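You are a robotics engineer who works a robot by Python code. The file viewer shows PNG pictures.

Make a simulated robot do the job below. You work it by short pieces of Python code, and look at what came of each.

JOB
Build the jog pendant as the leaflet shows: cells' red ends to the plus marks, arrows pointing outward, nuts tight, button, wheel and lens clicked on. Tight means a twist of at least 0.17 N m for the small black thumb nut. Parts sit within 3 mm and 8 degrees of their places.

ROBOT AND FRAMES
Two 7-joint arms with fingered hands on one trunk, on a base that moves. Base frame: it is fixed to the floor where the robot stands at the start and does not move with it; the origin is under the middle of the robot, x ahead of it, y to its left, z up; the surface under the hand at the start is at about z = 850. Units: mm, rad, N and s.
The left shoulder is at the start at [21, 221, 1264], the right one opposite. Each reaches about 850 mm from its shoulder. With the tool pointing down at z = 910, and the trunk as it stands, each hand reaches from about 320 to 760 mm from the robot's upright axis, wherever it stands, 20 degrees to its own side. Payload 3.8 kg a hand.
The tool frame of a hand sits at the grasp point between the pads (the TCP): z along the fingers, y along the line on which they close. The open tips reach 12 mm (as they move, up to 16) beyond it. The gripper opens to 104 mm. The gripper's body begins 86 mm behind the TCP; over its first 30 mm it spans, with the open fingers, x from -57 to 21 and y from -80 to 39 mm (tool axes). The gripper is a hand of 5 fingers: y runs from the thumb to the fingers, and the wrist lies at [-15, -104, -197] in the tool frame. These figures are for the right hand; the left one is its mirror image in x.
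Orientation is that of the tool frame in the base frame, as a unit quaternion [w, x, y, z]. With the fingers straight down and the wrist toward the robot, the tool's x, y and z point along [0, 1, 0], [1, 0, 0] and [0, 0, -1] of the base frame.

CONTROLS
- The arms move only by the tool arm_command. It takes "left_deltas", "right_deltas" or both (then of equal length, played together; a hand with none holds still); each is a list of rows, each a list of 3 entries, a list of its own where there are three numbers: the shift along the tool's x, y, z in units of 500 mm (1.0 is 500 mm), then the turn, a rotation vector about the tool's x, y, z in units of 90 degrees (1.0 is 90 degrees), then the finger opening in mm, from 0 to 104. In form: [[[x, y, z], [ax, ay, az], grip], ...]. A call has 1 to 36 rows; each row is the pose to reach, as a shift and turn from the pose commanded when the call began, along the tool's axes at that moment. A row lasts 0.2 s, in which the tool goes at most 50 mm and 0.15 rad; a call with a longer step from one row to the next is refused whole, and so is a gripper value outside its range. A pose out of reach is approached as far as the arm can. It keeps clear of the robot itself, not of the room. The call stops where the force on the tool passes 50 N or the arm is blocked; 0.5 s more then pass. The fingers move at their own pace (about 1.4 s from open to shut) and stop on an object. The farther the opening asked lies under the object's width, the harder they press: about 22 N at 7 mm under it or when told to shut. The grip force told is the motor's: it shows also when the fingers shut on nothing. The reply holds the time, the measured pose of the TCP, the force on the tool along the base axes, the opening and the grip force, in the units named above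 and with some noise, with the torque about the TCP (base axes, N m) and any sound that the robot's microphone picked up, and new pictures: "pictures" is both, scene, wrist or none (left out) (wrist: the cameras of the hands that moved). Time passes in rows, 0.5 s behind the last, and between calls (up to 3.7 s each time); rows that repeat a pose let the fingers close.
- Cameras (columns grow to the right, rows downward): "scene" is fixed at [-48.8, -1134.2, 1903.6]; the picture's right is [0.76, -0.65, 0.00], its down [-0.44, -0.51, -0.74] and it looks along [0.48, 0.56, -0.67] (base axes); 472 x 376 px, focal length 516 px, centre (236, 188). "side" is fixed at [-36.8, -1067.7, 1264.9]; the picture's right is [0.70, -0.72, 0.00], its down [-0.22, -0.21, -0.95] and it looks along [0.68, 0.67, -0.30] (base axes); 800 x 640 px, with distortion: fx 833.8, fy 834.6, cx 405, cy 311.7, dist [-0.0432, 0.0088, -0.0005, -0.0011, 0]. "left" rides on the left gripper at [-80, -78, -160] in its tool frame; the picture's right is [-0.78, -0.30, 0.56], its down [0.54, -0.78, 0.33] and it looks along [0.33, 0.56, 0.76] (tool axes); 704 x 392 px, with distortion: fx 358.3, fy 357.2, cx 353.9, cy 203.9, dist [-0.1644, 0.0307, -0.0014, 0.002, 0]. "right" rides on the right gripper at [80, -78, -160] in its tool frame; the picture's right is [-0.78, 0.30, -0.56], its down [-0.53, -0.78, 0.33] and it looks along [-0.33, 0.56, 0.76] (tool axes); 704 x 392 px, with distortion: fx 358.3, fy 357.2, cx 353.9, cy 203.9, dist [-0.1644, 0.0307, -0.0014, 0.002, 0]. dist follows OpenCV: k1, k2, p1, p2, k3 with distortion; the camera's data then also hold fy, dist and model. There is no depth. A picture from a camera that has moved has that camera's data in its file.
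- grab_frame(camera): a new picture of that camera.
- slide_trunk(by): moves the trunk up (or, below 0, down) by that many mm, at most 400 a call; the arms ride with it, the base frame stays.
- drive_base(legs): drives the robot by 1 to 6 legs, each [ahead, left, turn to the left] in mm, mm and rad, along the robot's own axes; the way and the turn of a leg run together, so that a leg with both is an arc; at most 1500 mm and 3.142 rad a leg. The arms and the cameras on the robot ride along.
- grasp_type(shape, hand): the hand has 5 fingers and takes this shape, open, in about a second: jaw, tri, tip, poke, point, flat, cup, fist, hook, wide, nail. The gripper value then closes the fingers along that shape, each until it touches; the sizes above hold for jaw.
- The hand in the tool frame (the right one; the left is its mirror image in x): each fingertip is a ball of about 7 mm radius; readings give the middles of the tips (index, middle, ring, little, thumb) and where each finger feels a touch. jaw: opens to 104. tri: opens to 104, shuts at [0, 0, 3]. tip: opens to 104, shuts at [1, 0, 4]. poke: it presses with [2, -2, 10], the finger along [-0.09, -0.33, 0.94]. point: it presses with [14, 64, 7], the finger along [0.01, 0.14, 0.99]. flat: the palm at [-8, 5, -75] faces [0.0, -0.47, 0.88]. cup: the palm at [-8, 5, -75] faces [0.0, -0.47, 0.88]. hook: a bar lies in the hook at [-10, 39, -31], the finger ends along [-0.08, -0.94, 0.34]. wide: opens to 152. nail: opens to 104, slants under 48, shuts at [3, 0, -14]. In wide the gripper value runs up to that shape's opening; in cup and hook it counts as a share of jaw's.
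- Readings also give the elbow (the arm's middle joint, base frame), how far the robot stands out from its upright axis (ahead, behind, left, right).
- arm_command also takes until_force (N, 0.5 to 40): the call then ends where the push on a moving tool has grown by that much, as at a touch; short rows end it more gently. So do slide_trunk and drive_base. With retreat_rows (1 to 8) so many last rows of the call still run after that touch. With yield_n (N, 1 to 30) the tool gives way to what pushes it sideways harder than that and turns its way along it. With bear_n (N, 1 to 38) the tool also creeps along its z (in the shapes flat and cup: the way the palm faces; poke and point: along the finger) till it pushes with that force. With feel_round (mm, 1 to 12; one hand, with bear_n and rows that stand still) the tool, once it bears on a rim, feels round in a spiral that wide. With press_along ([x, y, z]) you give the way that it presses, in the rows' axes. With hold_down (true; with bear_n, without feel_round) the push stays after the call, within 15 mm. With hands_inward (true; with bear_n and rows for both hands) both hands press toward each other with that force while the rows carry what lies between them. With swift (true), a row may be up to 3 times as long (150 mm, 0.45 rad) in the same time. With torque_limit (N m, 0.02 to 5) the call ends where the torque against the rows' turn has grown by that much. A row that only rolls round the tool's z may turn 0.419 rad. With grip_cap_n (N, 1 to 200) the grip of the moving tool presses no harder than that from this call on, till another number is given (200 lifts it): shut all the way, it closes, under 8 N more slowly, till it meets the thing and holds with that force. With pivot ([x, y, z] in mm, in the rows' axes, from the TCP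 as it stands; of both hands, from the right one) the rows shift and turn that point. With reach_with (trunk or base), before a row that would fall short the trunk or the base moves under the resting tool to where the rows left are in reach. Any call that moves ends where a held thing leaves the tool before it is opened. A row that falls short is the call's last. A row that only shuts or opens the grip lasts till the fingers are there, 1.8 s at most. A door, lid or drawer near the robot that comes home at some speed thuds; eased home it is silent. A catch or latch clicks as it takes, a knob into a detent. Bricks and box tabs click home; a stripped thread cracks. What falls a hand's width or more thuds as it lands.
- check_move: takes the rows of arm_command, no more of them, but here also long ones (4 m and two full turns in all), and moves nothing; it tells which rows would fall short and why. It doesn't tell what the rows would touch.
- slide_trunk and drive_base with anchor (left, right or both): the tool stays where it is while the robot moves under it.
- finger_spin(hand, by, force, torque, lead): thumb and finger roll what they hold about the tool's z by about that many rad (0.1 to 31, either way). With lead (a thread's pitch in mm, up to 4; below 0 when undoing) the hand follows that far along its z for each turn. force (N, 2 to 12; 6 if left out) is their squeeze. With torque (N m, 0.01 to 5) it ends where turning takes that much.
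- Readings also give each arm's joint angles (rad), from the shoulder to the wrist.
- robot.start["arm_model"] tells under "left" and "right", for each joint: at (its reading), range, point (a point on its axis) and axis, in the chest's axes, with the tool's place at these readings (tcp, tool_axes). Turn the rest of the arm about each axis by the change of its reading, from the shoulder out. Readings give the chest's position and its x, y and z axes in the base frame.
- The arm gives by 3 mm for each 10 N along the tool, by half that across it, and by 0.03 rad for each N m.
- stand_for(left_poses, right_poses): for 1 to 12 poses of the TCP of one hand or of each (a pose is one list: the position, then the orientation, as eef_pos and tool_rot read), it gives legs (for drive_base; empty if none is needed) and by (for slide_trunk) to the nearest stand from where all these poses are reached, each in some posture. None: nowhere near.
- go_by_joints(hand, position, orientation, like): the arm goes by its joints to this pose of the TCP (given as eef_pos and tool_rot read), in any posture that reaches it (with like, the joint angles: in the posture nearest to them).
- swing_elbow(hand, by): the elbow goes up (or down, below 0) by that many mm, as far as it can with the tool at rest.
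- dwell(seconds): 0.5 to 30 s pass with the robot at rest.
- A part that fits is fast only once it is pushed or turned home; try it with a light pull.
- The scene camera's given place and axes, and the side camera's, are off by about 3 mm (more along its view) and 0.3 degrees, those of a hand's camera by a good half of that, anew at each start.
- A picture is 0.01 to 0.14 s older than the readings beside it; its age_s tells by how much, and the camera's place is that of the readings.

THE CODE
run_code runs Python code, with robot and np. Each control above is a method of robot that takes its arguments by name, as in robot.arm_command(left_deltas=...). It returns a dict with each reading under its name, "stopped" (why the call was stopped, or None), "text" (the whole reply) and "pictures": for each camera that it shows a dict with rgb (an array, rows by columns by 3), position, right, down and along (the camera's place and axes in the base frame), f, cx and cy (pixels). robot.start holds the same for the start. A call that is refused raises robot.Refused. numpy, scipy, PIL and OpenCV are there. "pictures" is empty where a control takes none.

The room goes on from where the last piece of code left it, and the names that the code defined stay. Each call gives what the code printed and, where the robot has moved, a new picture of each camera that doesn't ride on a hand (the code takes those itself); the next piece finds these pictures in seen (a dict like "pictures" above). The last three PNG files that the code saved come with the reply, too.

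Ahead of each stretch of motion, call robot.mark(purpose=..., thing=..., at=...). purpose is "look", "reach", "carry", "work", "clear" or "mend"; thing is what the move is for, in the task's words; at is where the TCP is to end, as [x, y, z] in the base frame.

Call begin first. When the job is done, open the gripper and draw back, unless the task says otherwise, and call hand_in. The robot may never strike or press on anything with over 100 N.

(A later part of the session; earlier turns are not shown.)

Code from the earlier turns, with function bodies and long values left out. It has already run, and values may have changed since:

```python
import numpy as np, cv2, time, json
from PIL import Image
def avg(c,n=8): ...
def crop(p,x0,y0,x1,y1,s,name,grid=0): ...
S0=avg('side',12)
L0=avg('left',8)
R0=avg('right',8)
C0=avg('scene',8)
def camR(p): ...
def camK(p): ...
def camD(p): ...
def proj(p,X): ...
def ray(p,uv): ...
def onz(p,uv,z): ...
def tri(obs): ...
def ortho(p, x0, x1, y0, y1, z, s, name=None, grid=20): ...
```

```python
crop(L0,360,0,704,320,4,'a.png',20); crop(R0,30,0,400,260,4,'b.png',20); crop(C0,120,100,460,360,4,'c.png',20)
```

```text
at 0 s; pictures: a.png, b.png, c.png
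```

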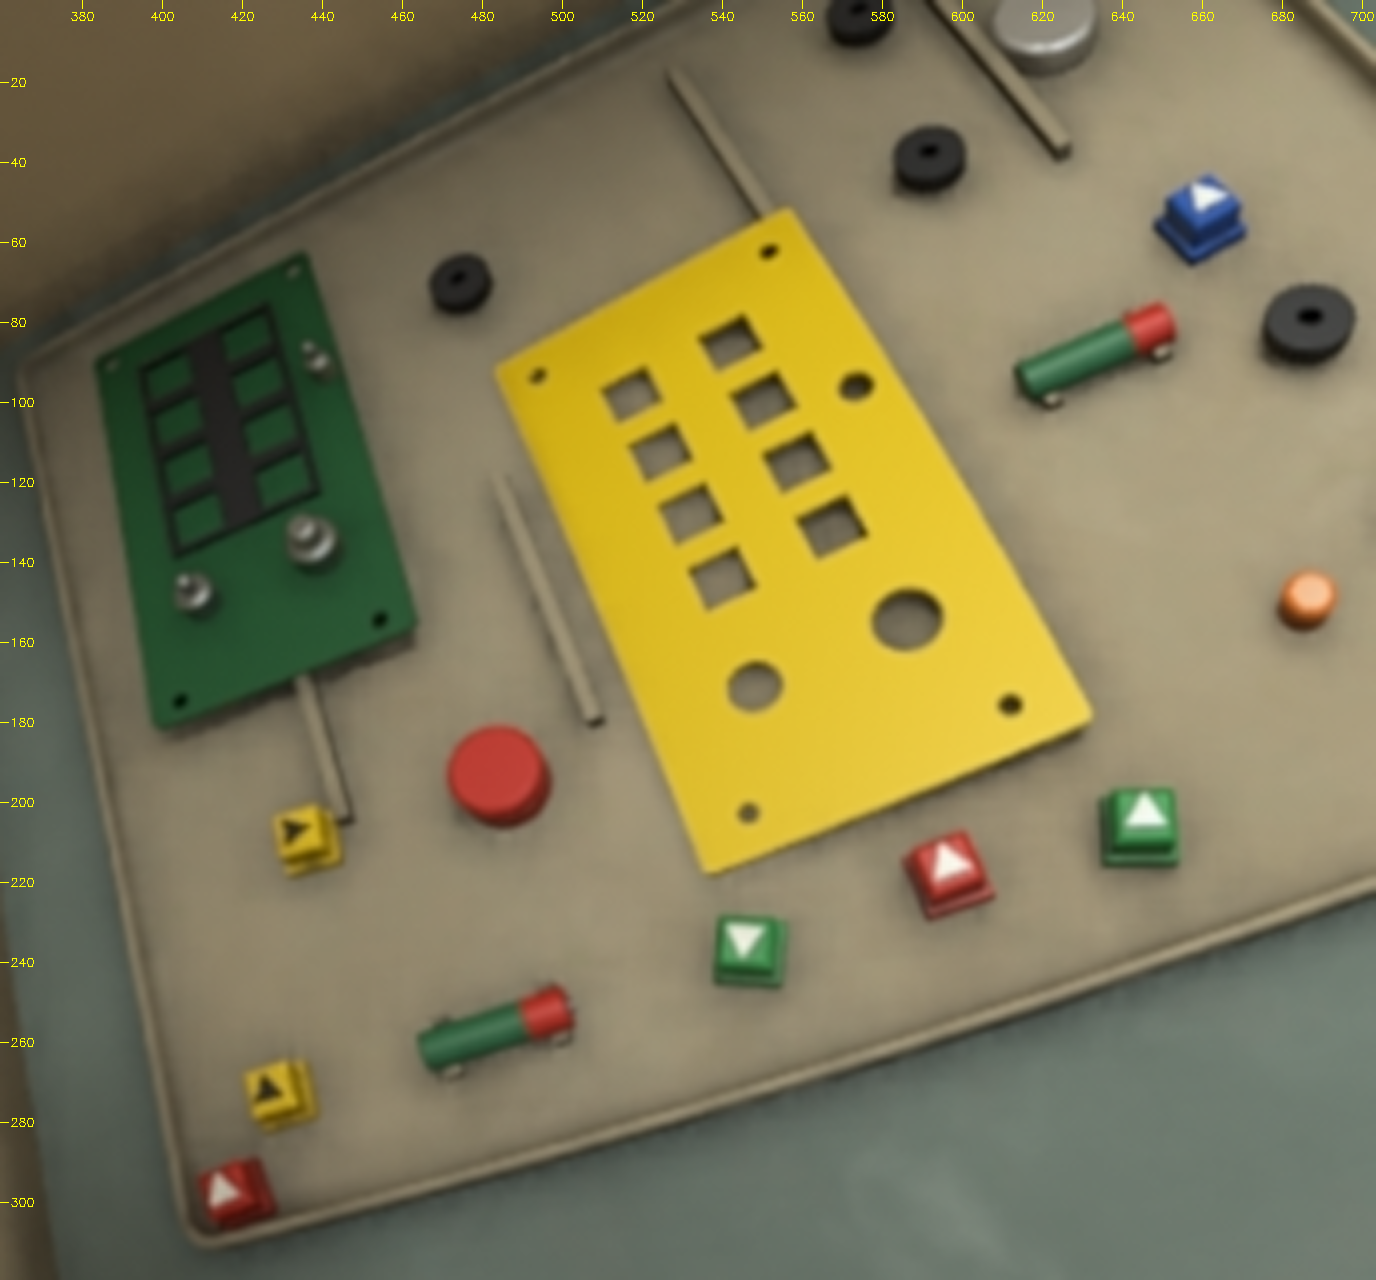

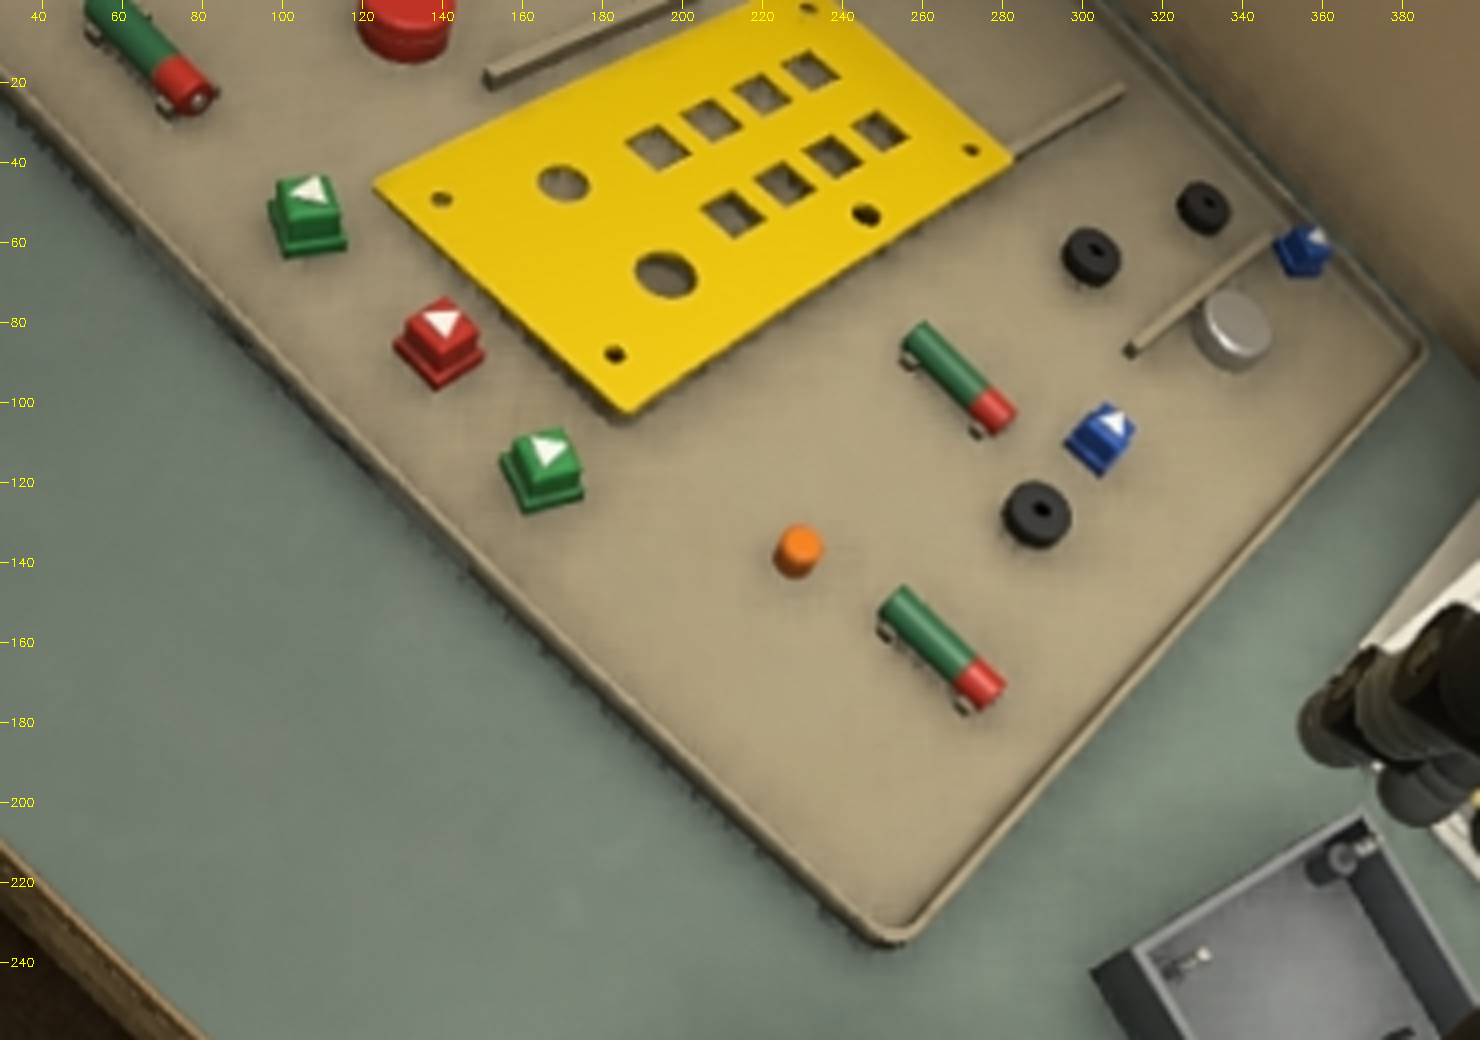

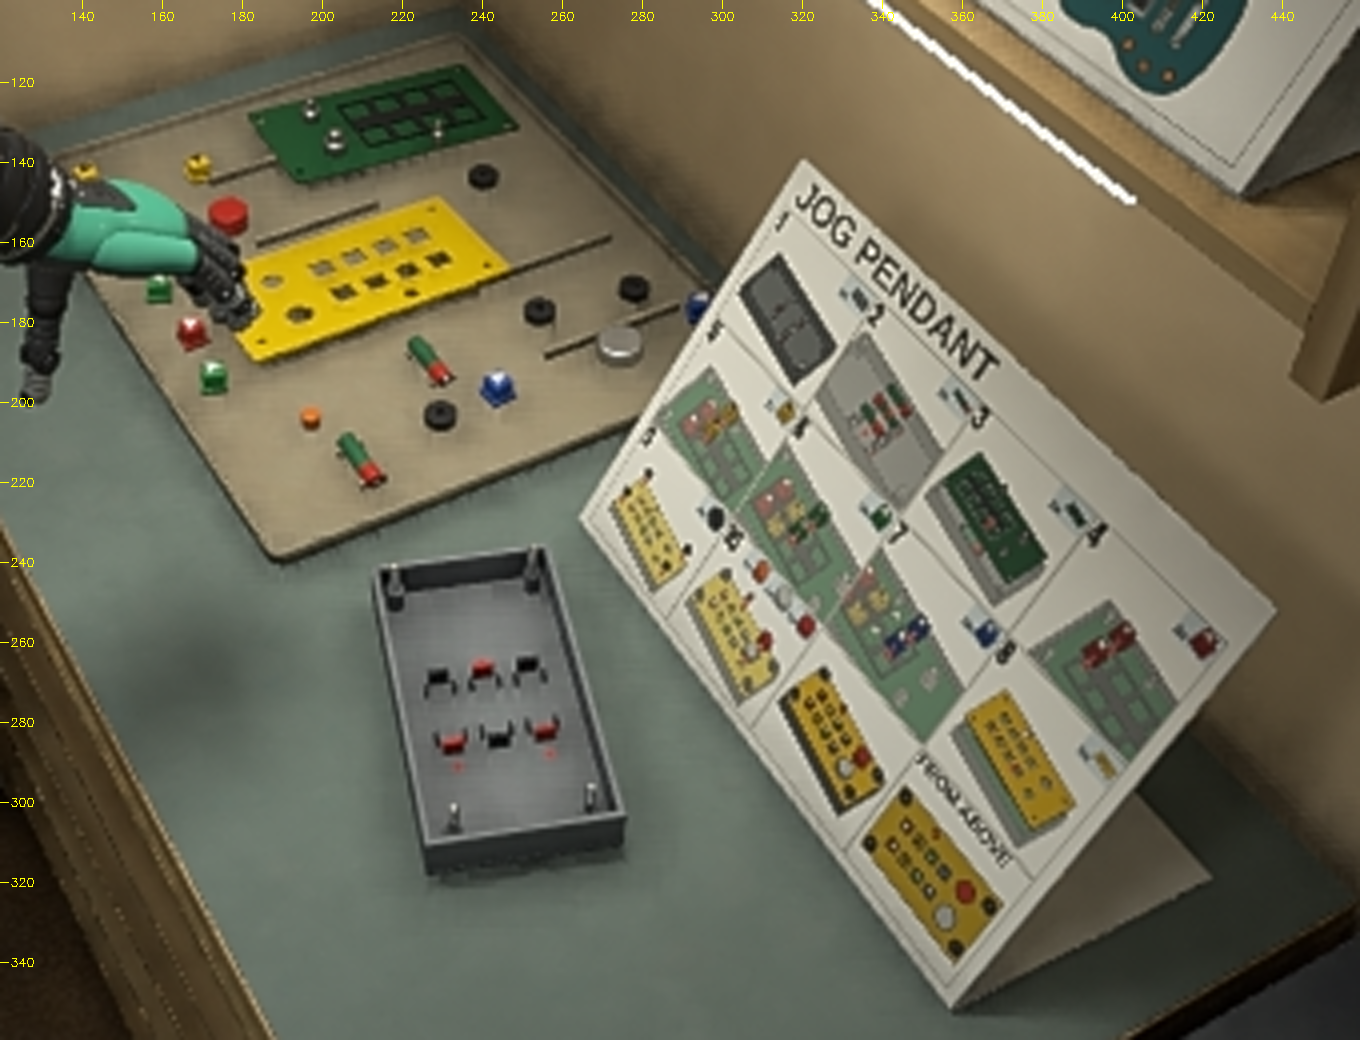

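```python
for i in range(4):
    p=robot.grab_frame(camera='right')['pictures']['right']; print(p['position'],np.round(p['along'],4).tolist(),p['rgb'][100,100:103].tolist())
def U(x0,y0,s): return lambda X,Y: np.array([x0+(X+.5)/s-.5,y0+(Y+.5)/s-.5])
sa=U(310,380,6); sb=U(130,265,7); sc=U(270,265,6); la=U(360,0,4); ra=U(30,0,4); ca=U(120,100,4)
pts={
'H_top_FL':[(S0,sa(78,158)),(C0,ca(373,566)),(R0,ra(1128,947))],
'H_top_FR':[(S0,sa(688,98)),(C0,ca(546,546)),(R0,ra(1363,816))],
'H_top_NR':[(S0,sa(1103,653)),(C0,ca(626,816))],
'H_top_NL':[(S0,sa(332,765)),(C0,ca(426,848))],
'H_bot_NL':[(S0,sa(335,950)),(C0,ca(428,875))],
'stud_FL':[(S0,sa(164,120)),(R0,ra(1204,954)),(C0,ca(395,566))],
'stud_FR':[(S0,sa(646,68)),(R0,ra(1372,845)),(C0,ca(535,547))],
'boss_FR':[(S0,sa(645,180)),(R0,ra(1343,858))],
'cov_h1':[(S0,sb(745,505)),(R0,ra(441,199)),(L0,la(748,813))],
'cov_h2':[(S0,sb(908,588)),(R0,ra(615,354)),(L0,la(1010,705)),(C0,ca(262,341))],
'cov_h3':[(S0,sc(651,357)),(R0,ra(971,150)),(L0,la(768,251)),(C0,ca(487,265))],
'cov_h4':[(S0,sc(468,292)),(R0,ra(808,9)),(L0,la(538,376)),(C0,ca(431,209))],
'cov_c1':[(S0,sb(652,500)),(R0,ra(372,187)),(L0,la(706,873))],
'cov_c2':[(S0,sb(890,626)),(R0,ra(626,415)),(L0,la(1094,714)),(C0,ca(257,360))],
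'cov_c3':[(S0,sc(727,358)),(R0,ra(1015,157)),(L0,la(790,206))],
'cov_c4':[(S0,sc(487,275)),(L0,la(494,371)),(C0,ca(438,196))],
'b_h1':[(S0,sb(916,182)),(L0,la(180,701)),(C0,ca(260,120))],
'b_h2':[(S0,sb(1050,265)),(L0,la(379,620)),(C0,ca(297,171))],
'b_h3':[(S0,sc(683,164)),(L0,la(293,272)),(C0,ca(505,124))],
'b_c1':[(S0,sb(864,176)),(L0,la(155,728)),(C0,ca(248,114))],
'b_c2':[(S0,sb(1040,288)),(L0,la(417,623)),(C0,ca(296,183))],
'b_c3':[(S0,sc(718,171)),(L0,la(304,252)),(C0,ca(520,126))],
'b_c4':[(S0,sc(538,86)),(L0,la(94,360)),(C0,ca(461,63))],
'stemB':[(S0,sb(1179,155)),(L0,la(303,528))],
'stemW':[(S0,sb(1093,103)),(L0,la(183,583))],
'stemL':[(S0,sc(479,119)),(L0,la(310,348))],
'lens':[(S0,sb(1098,719)),(L0,la(1311,594)),(R0,ra(801,545)),(C0,ca(311,414))],
'button':[(S0,sb(793,331)),(L0,la(495,772)),(C0,ca(227,210))],
'wheel':[(S0,sc(1092,461)),(R0,ra(1236,323)),(C0,ca(620,341))],
'nut1':[(S0,sc(532,601)),(L0,la(1310,316)),(R0,ra(1041,509))],
'nut2':[(S0,sc(827,415)),(L0,la(929,151)),(R0,ra(1096,250))],
'nut3':[(S0,sc(1114,369)),(L0,la(857,6)),(R0,ra(1208,202))],
'nut4':[(S0,sc(622,214)),(L0,la(458,278))],
'kR1':[(S0,sb(122,262)),(L0,la(225,1190))],
'kY1':[(S0,sb(282,266)),(L0,la(268,1090))],
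'kY2':[(S0,sb(684,236)),(L0,la(297,831))],
'kG1':[(S0,sb(522,450)),(L0,la(744,941)),(R0,ra(308,190))],
'kR2':[(S0,sb(642,534)),(L0,la(948,861)),(R0,ra(442,321))],
'kG2':[(S0,sb(719,617)),(L0,la(1145,812)),(R0,ra(547,450))],
'kB1':[(S0,sc(714,517)),(L0,la(1207,196)),(R0,ra(1113,421))],
'cell1_tip':[(S0,sc(327,750)),(R0,ra(994,700))],
'cell3_tip':[(S0,sb(437,436)),(R0,ra(200,101))],
'tray_NR':[(C0,ca(276,556)),(R0,ra(893,937))],
'leaf_TL':[(C0,ca(803,158)),(S0,U(440,170,5)(524,34)),(R0,np.array([514,45.]))],
'leaf_BL':[(C0,ca(579,517)),(S0,sa(783,122))],
}
X0={}
for k,o in pts.items():
    X,e=tri(o); X0[k]=X; print(k,X,[x.tolist() for x in e])
```

```text
[ 301.9 -272.  1277.3] [0.5545, -0.3346, -0.762] [[80, 86, 78], [79, 84, 75], [72, 76, 68]]
[ 301.9 -272.  1277.3] [0.5545, -0.3346, -0.762] [[82, 88, 79], [79, 84, 76], [72, 76, 69]]
[ 301.9 -272.  1277.3] [0.5545, -0.3346, -0.762] [[86, 91, 83], [84, 88, 81], [77, 80, 74]]
[ 301.9 -272.  1277.3] [0.5545, -0.3346, -0.762] [[82, 88, 80], [79, 85, 77], [72, 76, 69]]
H_top_FL [ 506.46 -405.25  884.02] [[-2.6, -0.1], [1.3, -0.1], [-0.3, 0.5]]
H_top_FR [ 603.53 -468.62  885.58] [[-2.9, -0.4], [1.4, 0.1], [-0.3, 0.4]]
H_top_NR [ 492.24 -658.11  887.13] [[-3.4, -0.5], [1.3, 0.4]]
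H_top_NL [ 390.42 -597.43  886.02] [[-4.0, -0.2], [1.5, 0.2]]
H_bot_NL [ 393.34 -594.66  852.59] [[-3.6, -0.2], [1.3, 0.2]]
stud_FL [ 510.77 -424.74  897.11] [[-2.7, -0.8], [-1.0, 1.0], [1.6, -0.1]]
stud_FR [ 589.15 -471.33  896.16] [[-2.9, 0.2], [0.5, -0.5], [0.9, 0.3]]
boss_FR [ 592.21 -472.87  873.18] [[0.1, -0.1], [-0.0, 0.0]]
cov_h1 [615.84 -85.37 860.04] [[0.6, -0.5], [0.3, 0.3], [-0.1, 1.1]]
cov_h2 [ 596.4  -164.94  868.04] [[-1.4, -1.2], [-1.1, 0.6], [0.7, 2.4], [1.9, -0.3]]
cov_h3 [ 781.65 -209.33  869.92] [[-1.4, -1.2], [-0.6, 0.1], [1.3, 2.2], [1.7, -0.4]]
cov_h4 [ 799.93 -120.25  862.9 ] [[-1.5, -1.1], [-0.6, 0.0], [1.3, 2.1], [1.7, -0.4]]
cov_c1 [606.4  -64.86 857.85] [[0.6, -0.1], [0.3, -0.5], [0.4, 1.2]]
cov_c2 [ 579.87 -181.04  868.76] [[-1.8, -1.2], [-0.4, 0.0], [0.7, 2.9], [2.0, -0.0]]
cov_c3 [ 795.66 -226.24  869.97] [[0.5, -1.0], [0.5, 0.5], [-0.3, 1.3]]
cov_c4 [ 816.15 -109.06  861.03] [[-1.7, -0.9], [0.9, 2.0], [1.5, -0.3]]
b_h1 [762.03  58.6  871.84] [[-1.6, -1.0], [1.0, 2.9], [1.8, -0.4]]
b_h2 [741.56 -20.37 872.57] [[-1.9, -1.3], [0.9, 3.1], [2.0, -0.2]]
b_h3 [923.86 -72.37 862.47] [[-2.2, -1.1], [1.1, 2.0], [1.8, -0.3]]
b_c1 [758.31  72.51 871.66] [[-0.8, -1.2], [0.8, 3.0], [1.5, -0.2]]
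b_c2 [731.69 -30.87 871.49] [[-1.3, -1.3], [1.0, 3.4], [1.8, -0.3]]
b_c3 [931.4  -81.15 861.02] [[-1.4, -1.3], [0.9, 2.0], [1.4, -0.2]]
b_c4 [955.28  21.77 862.37] [[-1.6, -1.5], [1.2, 2.4], [1.7, -0.3]]
stemB [788.3  -16.95 887.55] [[0.7, -0.6], [0.2, 1.0]]
stemW [800.45  32.15 887.99] [[0.4, -0.4], [0.1, 0.6]]
stemL [864.61 -58.11 883.95] [[0.4, -0.5], [0.2, 0.6]]
lens [ 575.78 -250.83  868.52] [[-2.1, -0.4], [0.8, 2.2], [-0.3, 0.5], [1.8, -0.5]]
button [665.97 -25.94 874.07] [[-2.1, -0.8], [0.6, 2.5], [1.9, -0.2]]
wheel [ 796.53 -340.97  869.92] [[-2.4, -0.2], [-0.2, 0.8], [1.2, -0.3]]
nut1 [ 649.24 -312.89  868.67] [[0.2, -0.5], [-0.4, 1.0], [0.6, 0.2]]
nut2 [ 780.87 -275.07  869.8 ] [[0.4, -0.6], [-0.1, 1.1], [0.4, 0.1]]
nut3 [ 854.82 -302.65  870.41] [[0.6, -0.7], [0.2, 1.7], [0.6, -0.2]]
nut4 [ 860.29 -120.81  870.63] [[0.6, -0.6], [0.2, 0.8]]
kR1 [587.9  118.5  875.46] [[0.9, -0.2], [0.1, 1.2]]
kY1 [611.92  90.47 875.15] [[0.5, -0.2], [0.1, 0.7]]
kY2 [688.26  41.15 876.59] [[0.7, -0.4], [0.1, 0.9]]
kG1 [577.29 -61.96 875.83] [[0.2, -0.4], [-0.3, 0.6], [0.3, 0.4]]
kR2 [ 566.46 -121.86  875.11] [[0.2, -0.4], [-0.3, 1.1], [0.8, 0.2]]
kG2 [ 549.23 -172.84  875.27] [[-0.0, -0.3], [-0.4, 1.0], [0.9, 0.2]]
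kB1 [ 699.68 -318.21  876.41] [[0.1, -0.7], [-0.6, 1.2], [0.7, 0.4]]
cell1_tip [ 572.92 -332.78  861.75] [[-0.2, 0.1], [0.2, -0.1]]
cell3_tip [590.51  -6.92 862.45] [[0.4, -0.2], [-0.5, 0.3]]
tray_NR [ 473.31 -339.72  865.61] [[0.9, -0.8], [-1.5, 2.2]]
leaf_TL [ 800.02 -483.36 1117.42] [[0.9, 0.3], [-1.6, -1.5], [-0.8, 0.5]]
leaf_BL [ 657.04 -444.92  856.47] [[1.3, 0.3], [-2.9, -0.3]]
at 0 s; pictures: none, as the robot has not moved
```

```python
from scipy.spatial.transform import Rotation as Rot
from scipy.optimize import least_squares
def Rz(deg): return Rot.from_euler('z',deg,degrees=True).as_matrix()
RD=np.array([[0,1,0],[1,0,0],[0,0,-1.]])   # columns: tool x,y,z at yaw 0
def Ryaw(deg): return Rz(deg)@RD
def q_of(R): q=Rot.from_matrix(R).as_quat(); return [float(q[3]),float(q[0]),float(q[1]),float(q[2])]
def R_of(q): return Rot.from_quat([q[1],q[2],q[3],q[0]]).as_matrix()
def pose(p,yaw): return [float(v) for v in p]+q_of(Ryaw(yaw))
H=[497,-533]
tests={
'far nut':[pose([855,-303,862],0)],
'far nut4':[pose([860,-121,862],0)],
'blue2':[pose([875,-352,865],0)],
'board':[pose([788,-17,880],14)],
'kR1':[pose([588,118,865],0)],
'H-31':[pose(H+[865],-31)],
'H149':[pose(H+[865],149)],
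'H59':[pose(H+[865],59)],
'H-121':[pose(H+[865],-121)],
}
for k,v in tests.items():
    try:
        r=robot.stand_for(right_poses=v); print('R',k,{a:b for a,b in r.items() if a not in('pictures',)})
    except Exception as e: print(k,e)
    try:
        r=robot.stand_for(left_poses=v); print('L',k,r.get('text'))
    except Exception as e: print(k,e)
allp=sum([tests[k] for k in ['far nut','far nut4','blue2','board','kR1','H-31','H149']],[])
print(robot.stand_for(right_poses=allp)['text'])
crop(C0,0,150,200,376,5,'a.png',20); crop(R0,0,180,260,392,4,'b.png',20)
```

```text
R far nut {'stopped': None, 'text': 'legs: [[75.0, -75.0, 0.0], [0.0, 0.0, 0.524]]\nby: -200.0', 'legs': [[75.0, -75.0, 0.0], [0.0, 0.0, 0.524]], 'by': -200.0}
L far nut legs: [[75.0, -75.0, 0.0], [0.0, 0.0, -1.047]]
by: -300.0
R far nut4 {'stopped': None, 'text': 'legs: [[75.0, -75.0, 0.0], [0.0, 0.0, 0.524]]\nby: -300.0', 'legs': [[75.0, -75.0, 0.0], [0.0, 0.0, 0.524]], 'by': -300.0}
L far nut4 legs: [[75.0, -75.0, 0.0], [0.0, 0.0, -0.524]]
by: -300.0
R blue2 {'stopped': None, 'text': 'legs: [[75.0, -150.0, 0.0], [0.0, 0.0, 0.524]]\nby: -300.0', 'legs': [[75.0, -150.0, 0.0], [0.0, 0.0, 0.524]], 'by': -300.0}
L blue2 legs: [[75.0, -150.0, 0.0], [0.0, 0.0, -1.047]]
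by: -300.0
R board {'stopped': None, 'text': 'legs: [[0.0, 0.0, 0.524]]\nby: -300.0', 'legs': [[0.0, 0.0, 0.524]], 'by': -300.0}
L board legs: [[75.0, -75.0, 0.0], [0.0, 0.0, -0.262]]
by: -200.0
R kR1 {'stopped': None, 'text': 'legs: []\nby: -300.0', 'legs': [], 'by': -300.0}
L kR1 legs: []
by: -100.0
R H-31 {'stopped': None, 'text': 'legs: []\nby: -100.0', 'legs': [], 'by': -100.0}
L H-31 legs: [[0.0, -375.0, 0.0]]
by: -100.0
R H149 {'stopped': None, 'text': 'legs: [[75.0, -75.0, 0.0]]\nby: -300.0', 'legs': [[75.0, -75.0, 0.0]], 'by': -300.0}
L H149 legs: [[0.0, -450.0, 0.0], [0.0, 0.0, -0.524]]
by: -200.0
R H59 {'stopped': None, 'text': 'legs: [[75.0, -75.0, 0.0]]\nby: -100.0', 'legs': [[75.0, -75.0, 0.0]], 'by': -100.0}
L H59 legs: [[0.0, -525.0, 0.0]]
by: -200.0
R H-121 {'stopped': None, 'text': 'legs: [[75.0, 0.0, 0.0]]\nby: -100.0', 'legs': [[75.0, 0.0, 0.0]], 'by': -100.0}
L H-121 legs: [[0.0, -300.0, 0.0], [0.0, 0.0, -0.524]]
by: -200.0
legs: [[75.0, -150.0, 0.0], [0.0, 0.0, 0.524]]
by: -300.0
at 0 s; pictures: scene, side, a.png, b.png
```

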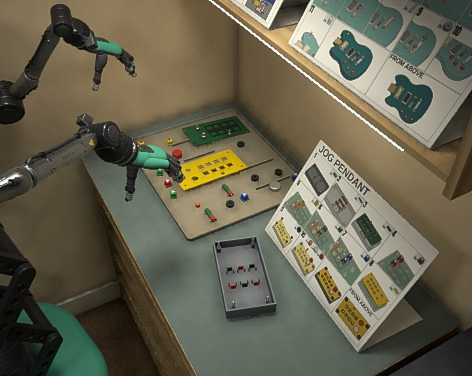

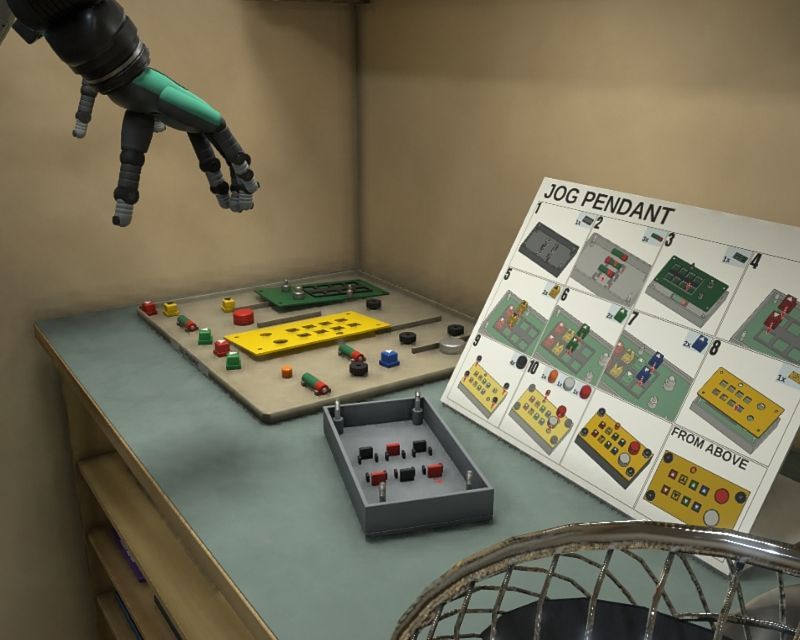

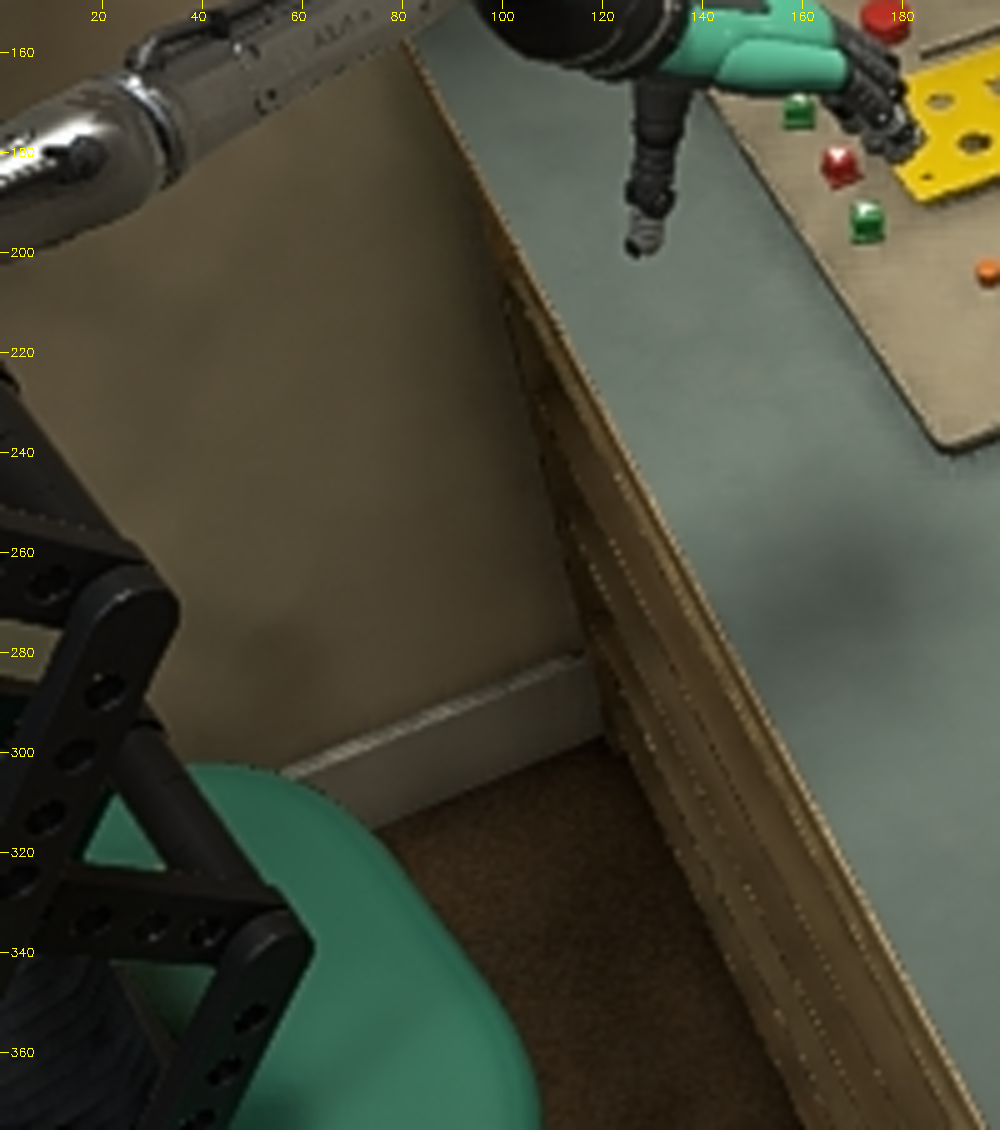

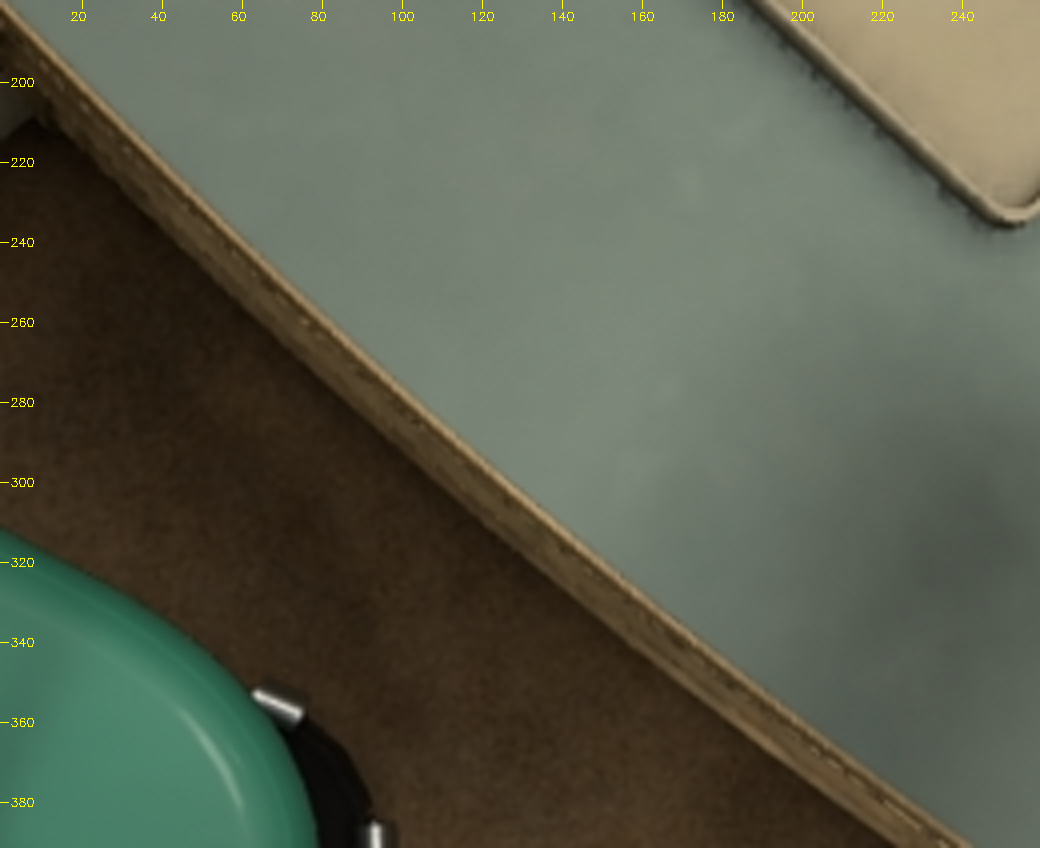

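```python
ST=dict(robot.start)
def rows_rel(p0,R0_,poses):
    out=[]
    for p,R,g in poses:
        d=R0_.T@(np.asarray(p,float)-p0)/500.
        rv=Rot.from_matrix(R0_.T@R).as_rotvec()/(np.pi/2)
        out.append([d.tolist(),rv.tolist(),float(g)])
    return out
pR=np.array([379.9,-352,1117.3]); RR=Ryaw(0)
for tgt,yaw in [([650,-221,862],0),([700,-221,862],0),([730,-221,862],0),([760,-221,862],0),([800,-221,862],0),([850,-221,862],0),([497,-533,865],-31),([497,-533,865],149),([573,-308,862],-10)]:
    r=robot.check_move(right_deltas=rows_rel(pR,RR,[(tgt,Ryaw(yaw),50)]))
    print(tgt,yaw,r['text'])
print(r.keys())
print([m for m in dir(robot) if not m.startswith('_')])
```

```text
[650, -221, 862] 0 every row is in reach
right fingertips at the last pose, as now bent (base frame): [[708.0, -215.0, 860.0], [709.0, -232.0, 859.0], [709.0, -249.0, 863.0], [707.0, -264.0, 882.0], [591.0, -221.0, 861.0]]
[700, -221, 862] 0 every row is in reach
right fingertips at the last pose, as now bent (base frame): [[758.0, -215.0, 860.0], [759.0, -232.0, 859.0], [759.0, -249.0, 863.0], [757.0, -264.0, 882.0], [641.0, -221.0, 861.0]]
[730, -221, 862] 0 right hand would fall short: row 1 (row 1: the arm is stretched; short by 16.0 mm and 0.0 rad; the last pose is in reach with the trunk moved by -150.0 mm; with reach_with the robot looks for a place from which the rows are in reach)
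right fingertips at the last pose, as now bent (base frame): [[788.0, -215.0, 860.0], [789.0, -232.0, 859.0], [789.0, -249.0, 863.0], [787.0, -264.0, 882.0], [671.0, -221.0, 861.0]]
[760, -221, 862] 0 right hand would fall short: row 1 (row 1: the arm is stretched; short by 48.0 mm and 0.0 rad; the last pose is in reach with the trunk moved by -200.0 mm; with reach_with the robot looks for a place from which the rows are in reach)
right fingertips at the last pose, as now bent (base frame): [[818.0, -215.0, 860.0], [819.0, -232.0, 859.0], [819.0, -249.0, 863.0], [817.0, -264.0, 882.0], [701.0, -221.0, 861.0]]
[800, -221, 862] 0 right hand would fall short: row 1 (row 1: the arm is stretched; short by 88.0 mm and 0.0 rad; the last pose is in reach with the trunk moved by -200.0 mm; with reach_with the robot looks for a place from which the rows are in reach)
right fingertips at the last pose, as now bent (base frame): [[858.0, -215.0, 860.0], [859.0, -232.0, 859.0], [859.0, -249.0, 863.0], [857.0, -264.0, 882.0], [741.0, -221.0, 861.0]]
[850, -221, 862] 0 right hand would fall short: row 1 (row 1: the arm is stretched; short by 139.0 mm and 0.0 rad; no clear posture reaches the last pose from here; it does with the base 100.0 mm ahead and 0.0 to the left and the trunk moved by -300.0; with reach_with the robot looks for a place from which the rows are in reach)
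right fingertips at the last pose, as now bent (base frame): [[908.0, -215.0, 860.0], [909.0, -232.0, 859.0], [909.0, -249.0, 863.0], [907.0, -264.0, 882.0], [791.0, -221.0, 861.0]]
[497, -533, 865] -31 every row is in reach
right fingertips at the last pose, as now bent (base frame): [[550.0, -557.0, 863.0], [542.0, -572.0, 862.0], [533.0, -587.0, 866.0], [524.0, -599.0, 885.0], [446.0, -502.0, 864.0]]
[497, -533, 865] 149 right hand would fall short: row 1 (row 1: the arm is stretched; short by 88.0 mm and 0.681 rad; the last pose is in reach with the trunk moved by -200.0 mm; with reach_with the robot looks for a place from which the rows are in reach)
right fingertips at the last pose, as now bent (base frame): [[444.0, -508.0, 863.0], [452.0, -493.0, 862.0], [461.0, -478.0, 866.0], [470.0, -466.0, 885.0], [547.0, -563.0, 864.0]]
[573, -308, 862] -10 every row is in reach
right fingertips at the last pose, as now bent (base frame): [[631.0, -312.0, 860.0], [629.0, -329.0, 859.0], [626.0, -345.0, 863.0], [622.0, -360.0, 882.0], [515.0, -297.0, 861.0]]
dict_keys(['stopped', 'text', 'every row is in reach', 'right fingertips at the last pose, as now bent (base frame)', 'pictures'])
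['Refused', 'start']
at 0 s; pictures: scene, side
```

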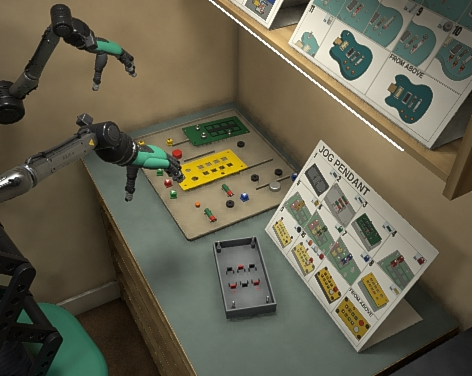

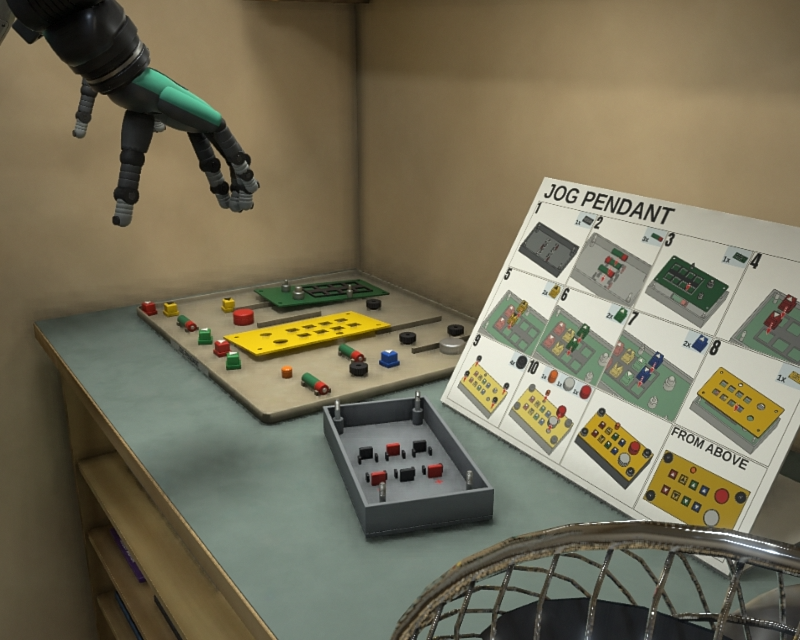

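```python
import re
t0=time.time()
for z in (862,):
  for x in range(700,880,12):
    r=robot.stand_for(right_poses=[pose([x,-221,z],0)])
    c=robot.check_move(right_deltas=rows_rel(pR,RR,[([x,-221,z],Ryaw(0),50)]))['text']
    m=re.search(r'trunk moved by (-?[\d.]+)',c)
    print(z,x,r.get('legs'),r.get('by'),'| check', m.group(1) if m else None,'base' in c.split('\n')[0])
print(time.time()-t0)
AM=robot.start['arm_model']
def mkarm(h):
    m=AM[h]; return dict(at=np.array(m['at']),rng=np.array(m['range']),pt=np.array(m['point']),ax=np.array(m['axis'])/np.linalg.norm(m['axis'],axis=1,keepdims=True),tcp=np.array(m['tcp']),R=np.array(m['tool_axes']).T)
ARM={h:mkarm(h) for h in('left','right')}
def rod(a,t):
    K=np.array([[0,-a[2],a[1]],[a[2],0,-a[0]],[-a[1],a[0],0]]); return np.eye(3)+np.sin(t)*K+(1-np.cos(t))*K@K
def fk(h,q):
    A=ARM[h]; R=np.eye(3); t=np.zeros(3); pts=[];axs=[]
    for i in range(7):
        pts.append(R@A['pt'][i]+t); axs.append(R@A['ax'][i])
        Ri=rod(A['ax'][i],q[i]-A['at'][i]); ti=A['pt'][i]-Ri@A['pt'][i]
        t=R@ti+t; R=R@Ri
    return R@A['tcp']+t,R@A['R'],np.array(pts),np.array(axs)
for h in ARM:
    p,R,pt,ax=fk(h,np.zeros(7)); print(h,p,R,pt,ax,sep='\n')
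```

```text
862 700 [[75.0, 0.0, 0.0]] -100.0 | check None False
862 712 [[75.0, 0.0, 0.0]] -100.0 | check None False
862 724 [[75.0, 0.0, 0.0]] -200.0 | check -150.0 False
862 736 [[75.0, 0.0, 0.0]] -200.0 | check -150.0 False
862 748 [[75.0, 0.0, 0.0]] -200.0 | check -200.0 False
862 760 [[75.0, 0.0, 0.0]] -200.0 | check -200.0 False
862 772 [[75.0, 0.0, 0.0]] -300.0 | check -250.0 False
862 784 [[75.0, 0.0, 0.0]] -300.0 | check -250.0 False
862 796 [[75.0, 0.0, 0.0]] -300.0 | check -300.0 False
862 808 [[75.0, -75.0, 0.0], [0.0, 0.0, 0.262]] -200.0 | check -200.0 False
862 820 [[75.0, -75.0, 0.0], [0.0, 0.0, 0.262]] -200.0 | check -250.0 False
862 832 [[75.0, -75.0, 0.0], [0.0, 0.0, 0.262]] -300.0 | check -250.0 False
862 844 [[75.0, -75.0, 0.0], [0.0, 0.0, 0.262]] -300.0 | check -300.0 False
862 856 [[75.0, -75.0, 0.0], [0.0, 0.0, 0.524]] -200.0 | check -300.0 True
862 868 [[75.0, -75.0, 0.0], [0.0, 0.0, 0.524]] -300.0 | check -300.0 True
23.85392451286316
left
[   4.51  206.22 -840.25]
[[ 0.   0.8 -0.6]
 [ 1.   0.   0. ]
 [ 0.  -0.6 -0.8]]
[[  39.8   152.2     0.2 ]
 [  39.81  221.2     0.2 ]
 [  39.84  221.24  -87.4 ]
 [  69.43  221.17 -291.79]
 [  39.83  221.25 -396.77]
 [  39.86  221.27 -619.84]
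 [  39.82  221.28 -674.85]]
[[ 0. -1.  0.]
 [ 1.  0.  0.]
 [-0.  0.  1.]
 [-0. -1. -0.]
 [-0. -0.  1.]
 [ 0. -1. -0.]
 [-0. -0.  1.]]
right
[   4.62 -206.05 -839.97]
[[-0.   0.8 -0.6]
 [ 1.  -0.  -0. ]
 [-0.  -0.6 -0.8]]
[[  39.8  -152.      0.3 ]
 [  39.8  -221.      0.3 ]
 [  39.76 -221.04  -87.3 ]
 [  69.43 -221.06 -291.65]
 [  39.87 -221.04 -396.55]
 [  39.91 -221.07 -619.62]
 [  39.88 -221.05 -674.63]]
[[ 0. -1.  0.]
 [-1. -0. -0.]
 [ 0. -0. -1.]
 [ 0. -1.  0.]
 [ 0. -0. -1.]
 [ 0. -1.  0.]
 [ 0. -0. -1.]]
at 0 s; pictures: scene, side
```

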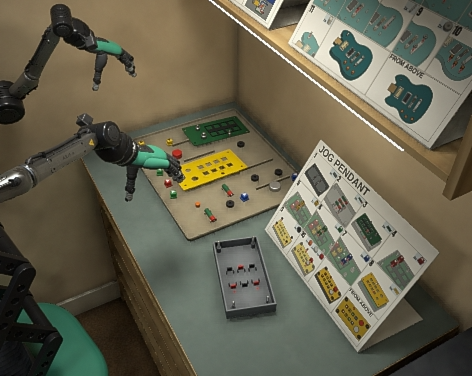

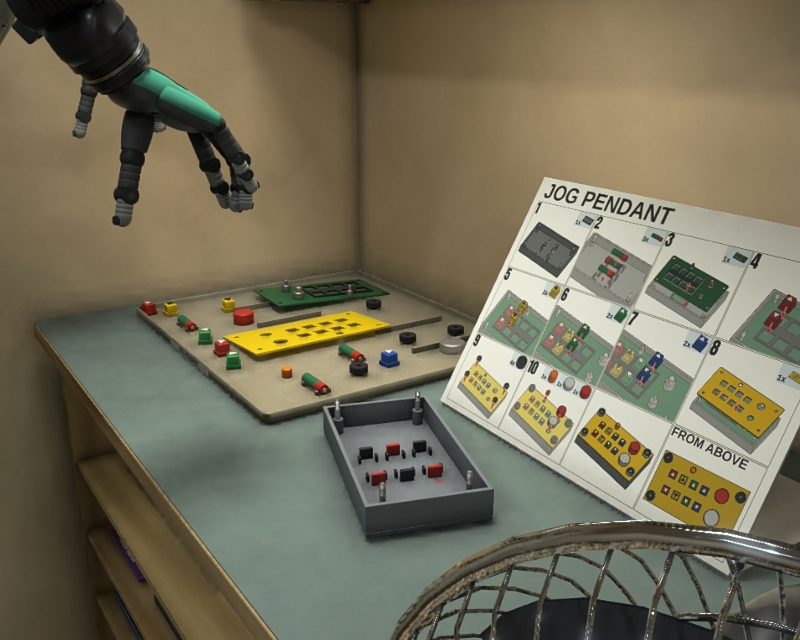

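```python
for p,n in((S0,'side'),(C0,'scene'),(L0,'left'),(R0,'right')): p['name']=n
CAL={n:np.zeros(6) for n in('side','scene','left','right')}   # shift (mm) and turn (deg) in the camera's own axes
def orthon(R):
    u,s,vt=np.linalg.svd(R); return u@vt
def cal(p,c=None):
    if 'raw' in p: p0=p['raw']
    else: p0={k:np.array(p[k],float) for k in('position','right','down','along')}
    c=CAL[p['name']] if c is None else c
    Rc=orthon(np.array([p0['right'],p0['down'],p0['along']])).T
    q=dict(p); q['raw']=p0
    q['position']=p0['position']+Rc@c[:3]
    Rn=Rc@Rot.from_rotvec(np.radians(c[3:])).as_matrix()
    q['right'],q['down'],q['along']=Rn.T
    return q
PRI={'side':np.array([2.5,2.5,4,.25,.25,.25]),'scene':np.array([2.5,2.5,4,.25,.25,.25]),'left':np.array([1.4,1.4,2,.15,.15,.15]),'right':np.array([1.4,1.4,2,.15,.15,.15])}
names=list(CAL); keys=[k for k in pts if k not in('tray_NR','leaf_TL','leaf_BL','cov_c2','b_c1','b_c2')]
def res(x):
    cs={n:x[6*i:6*i+6] for i,n in enumerate(names)}; r=[cs[n]/PRI[n] for n in names]
    cams={p['name']:cal(p,cs[p['name']]) for p in(S0,C0,L0,R0)}
    for j,k in enumerate(keys):
        X=x[24+3*j:27+3*j]
        for p,uv in pts[k]: r.append((proj(cams[p['name']],X)-uv)/.35)
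    return np.concatenate(r)
x0=np.r_[np.zeros(24),np.concatenate([X0[k] for k in keys])]
s=least_squares(res,x0,loss='soft_l1')
for i,n in enumerate(names): CAL[n]=s.x[6*i:6*i+6]; print(n,CAL[n])
print(np.sqrt(np.mean(s.fun[24:]**2))*.35)
X1={k:s.x[24+3*j:27+3*j] for j,k in enumerate(keys)}
for k in keys: print(k,X1[k])
S0,C0,L0,R0=[cal(p) for p in(S0,C0,L0,R0)]
X1['kB2']=onz(R0,ra(1317,236),876); print(X1['kB2'])
def tile(ims,n):
    while len(ims)%n: ims.append(np.zeros_like(ims[0]))
    return np.vstack([np.hstack(ims[i:i+n]) for i in range(0,len(ims),n)])
ims=[]
for p in(L0,R0):
  for k in['kR1','kR2','kY1','kY2','kG1','kG2','kB1','kB2']:
    X=X1[k]; im=ortho(p,X[0]-20,X[0]+20,X[1]-20,X[1]+20,X[2],8,grid=0); cv2.putText(im,k,(5,20),0,.7,(255,255,255),2); ims.append(im)
Image.fromarray(tile(ims,4)).save('a.png')
```

```text
side [-1.94 -0.35 -0.46  0.01  0.11  0.  ]
scene [-0.06  1.02 -0.41  0.08  0.3   0.08]
left [ 0.01  0.04  1.12 -0.21 -0.03 -0.03]
right [ 0.66 -0.2  -0.14  0.06  0.01 -0.15]
0.22154875364534285
H_top_FL [ 508.89 -406.3   883.8 ]
H_top_FR [ 606.76 -469.85  884.87]
H_top_NR [ 496.47 -658.16  885.24]
H_top_NL [ 393.79 -597.88  884.97]
H_bot_NL [ 396.68 -594.84  851.35]
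stud_FL [ 513.59 -425.92  896.47]
stud_FR [ 591.93 -472.73  896.24]
boss_FR [ 592.44 -472.68  873.7 ]
cov_h1 [616.01 -84.7  859.78]
cov_h2 [ 599.29 -164.88  866.36]
cov_h3 [ 786.18 -208.87  867.53]
cov_h4 [ 804.78 -119.26  860.18]
cov_c1 [606.69 -64.04 857.76]
cov_c3 [ 796.24 -225.37  869.27]
cov_c4 [ 820.99 -108.41  858.61]
b_h1 [767.1   59.85 869.45]
b_h2 [746.5  -19.78 870.1 ]
b_h3 [930.7  -71.14 859.14]
b_c3 [937.45 -79.97 857.9 ]
b_c4 [962.89  24.03 858.54]
stemB [788.65 -15.71 886.88]
stemW [800.69  33.34 887.35]
stemL [865.27 -56.69 882.96]
lens [ 578.53 -250.88  867.11]
button [669.61 -25.71 872.41]
wheel [ 802.09 -340.96  868.43]
nut1 [ 649.8  -312.08  868.24]
nut2 [ 781.68 -274.05  869.1 ]
nut3 [ 855.9  -301.53  869.51]
nut4 [ 861.03 -119.35  869.58]
kR1 [587.73 118.88 875.69]
kY1 [611.69  91.03 875.27]
kY2 [688.25  42.04 876.36]
kG1 [577.31 -61.39 875.73]
kR2 [ 566.63 -121.26  874.95]
kG2 [ 549.46 -172.26  875.09]
kB1 [ 700.25 -317.47  875.87]
cell1_tip [ 573.05 -332.92  862.42]
cell3_tip [590.45  -7.37 862.92]
[ 879.39 -351.75  876.  ]
Traceback (most recent call last):
  File "code10", line 40, in <module>
    Image.fromarray(tile(ims,4)).save('a.png')
                    ~~~~^^^^^^^
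  File "code10", line 35, in tile
    return np.vstack([np.hstack(ims[i:i+n]) for i in range(0,len(ims),n)])
           ~~~~~~~~~^^^^^^^^^^^^^^^^^^^^^^^^^^^^^^^^^^^^^^^^^^^^^^^^^^^^^^
ValueError: all the input array dimensions except for the concatenation axis must match exactly, but along dimension 1, the array at index 0 has size 1279 and the array at index 1 has size 1280
at 0 s; pictures: none, as the robot has not moved
```

```python
def ortho(p,x0,x1,y0,y1,z,s,name=None,grid=20):
    H=int(round((x1-x0)*s));W=int(round((y1-y0)*s))
    xs=x1-(np.arange(H)+.5)/s; ys=y1-(np.arange(W)+.5)/s
    X=np.stack(np.broadcast_arrays(xs[:,None],ys[None,:],np.full((1,1),float(z))),-1)
    uv=proj(p,X).astype(np.float32)
    im=cv2.remap(p['rgb'],uv[...,0],uv[...,1],cv2.INTER_CUBIC)
    if grid:
        for x in range(int(np.ceil(x0/grid)*grid),int(x1)+1,grid):
            Y=int((x1-x)*s); cv2.line(im,(0,Y),(8,Y),(255,255,0),1); cv2.putText(im,str(x),(10,Y+4),0,.35,(255,255,0),1)
        for y in range(int(np.ceil(y0/grid)*grid),int(y1)+1,grid):
            Xp=int((y1-y)*s); cv2.line(im,(Xp,0),(Xp,8),(255,255,0),1); cv2.putText(im,str(y),(Xp-14,20),0,.35,(255,255,0),1)
    if name: Image.fromarray(im).save(name)
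    return im
ims=[]
for p in(L0,R0):
  for k in['kR1','kR2','kY1','kY2','kG1','kG2','kB1','kB2']:
    X=X1[k]; im=ortho(p,X[0]-20,X[0]+20,X[1]-20,X[1]+20,X[2],8,grid=0); cv2.putText(im,k,(5,20),0,.7,(255,255,255),2); ims.append(im)
Image.fromarray(tile(ims,4)).save('a.png')
crop(R0,280,170,480,392,5,'b.png',20)
crop(R0,320,30,400,100,12,'c.png',10)
```

```text
at 0 s; pictures: a.png, b.png, c.png
```

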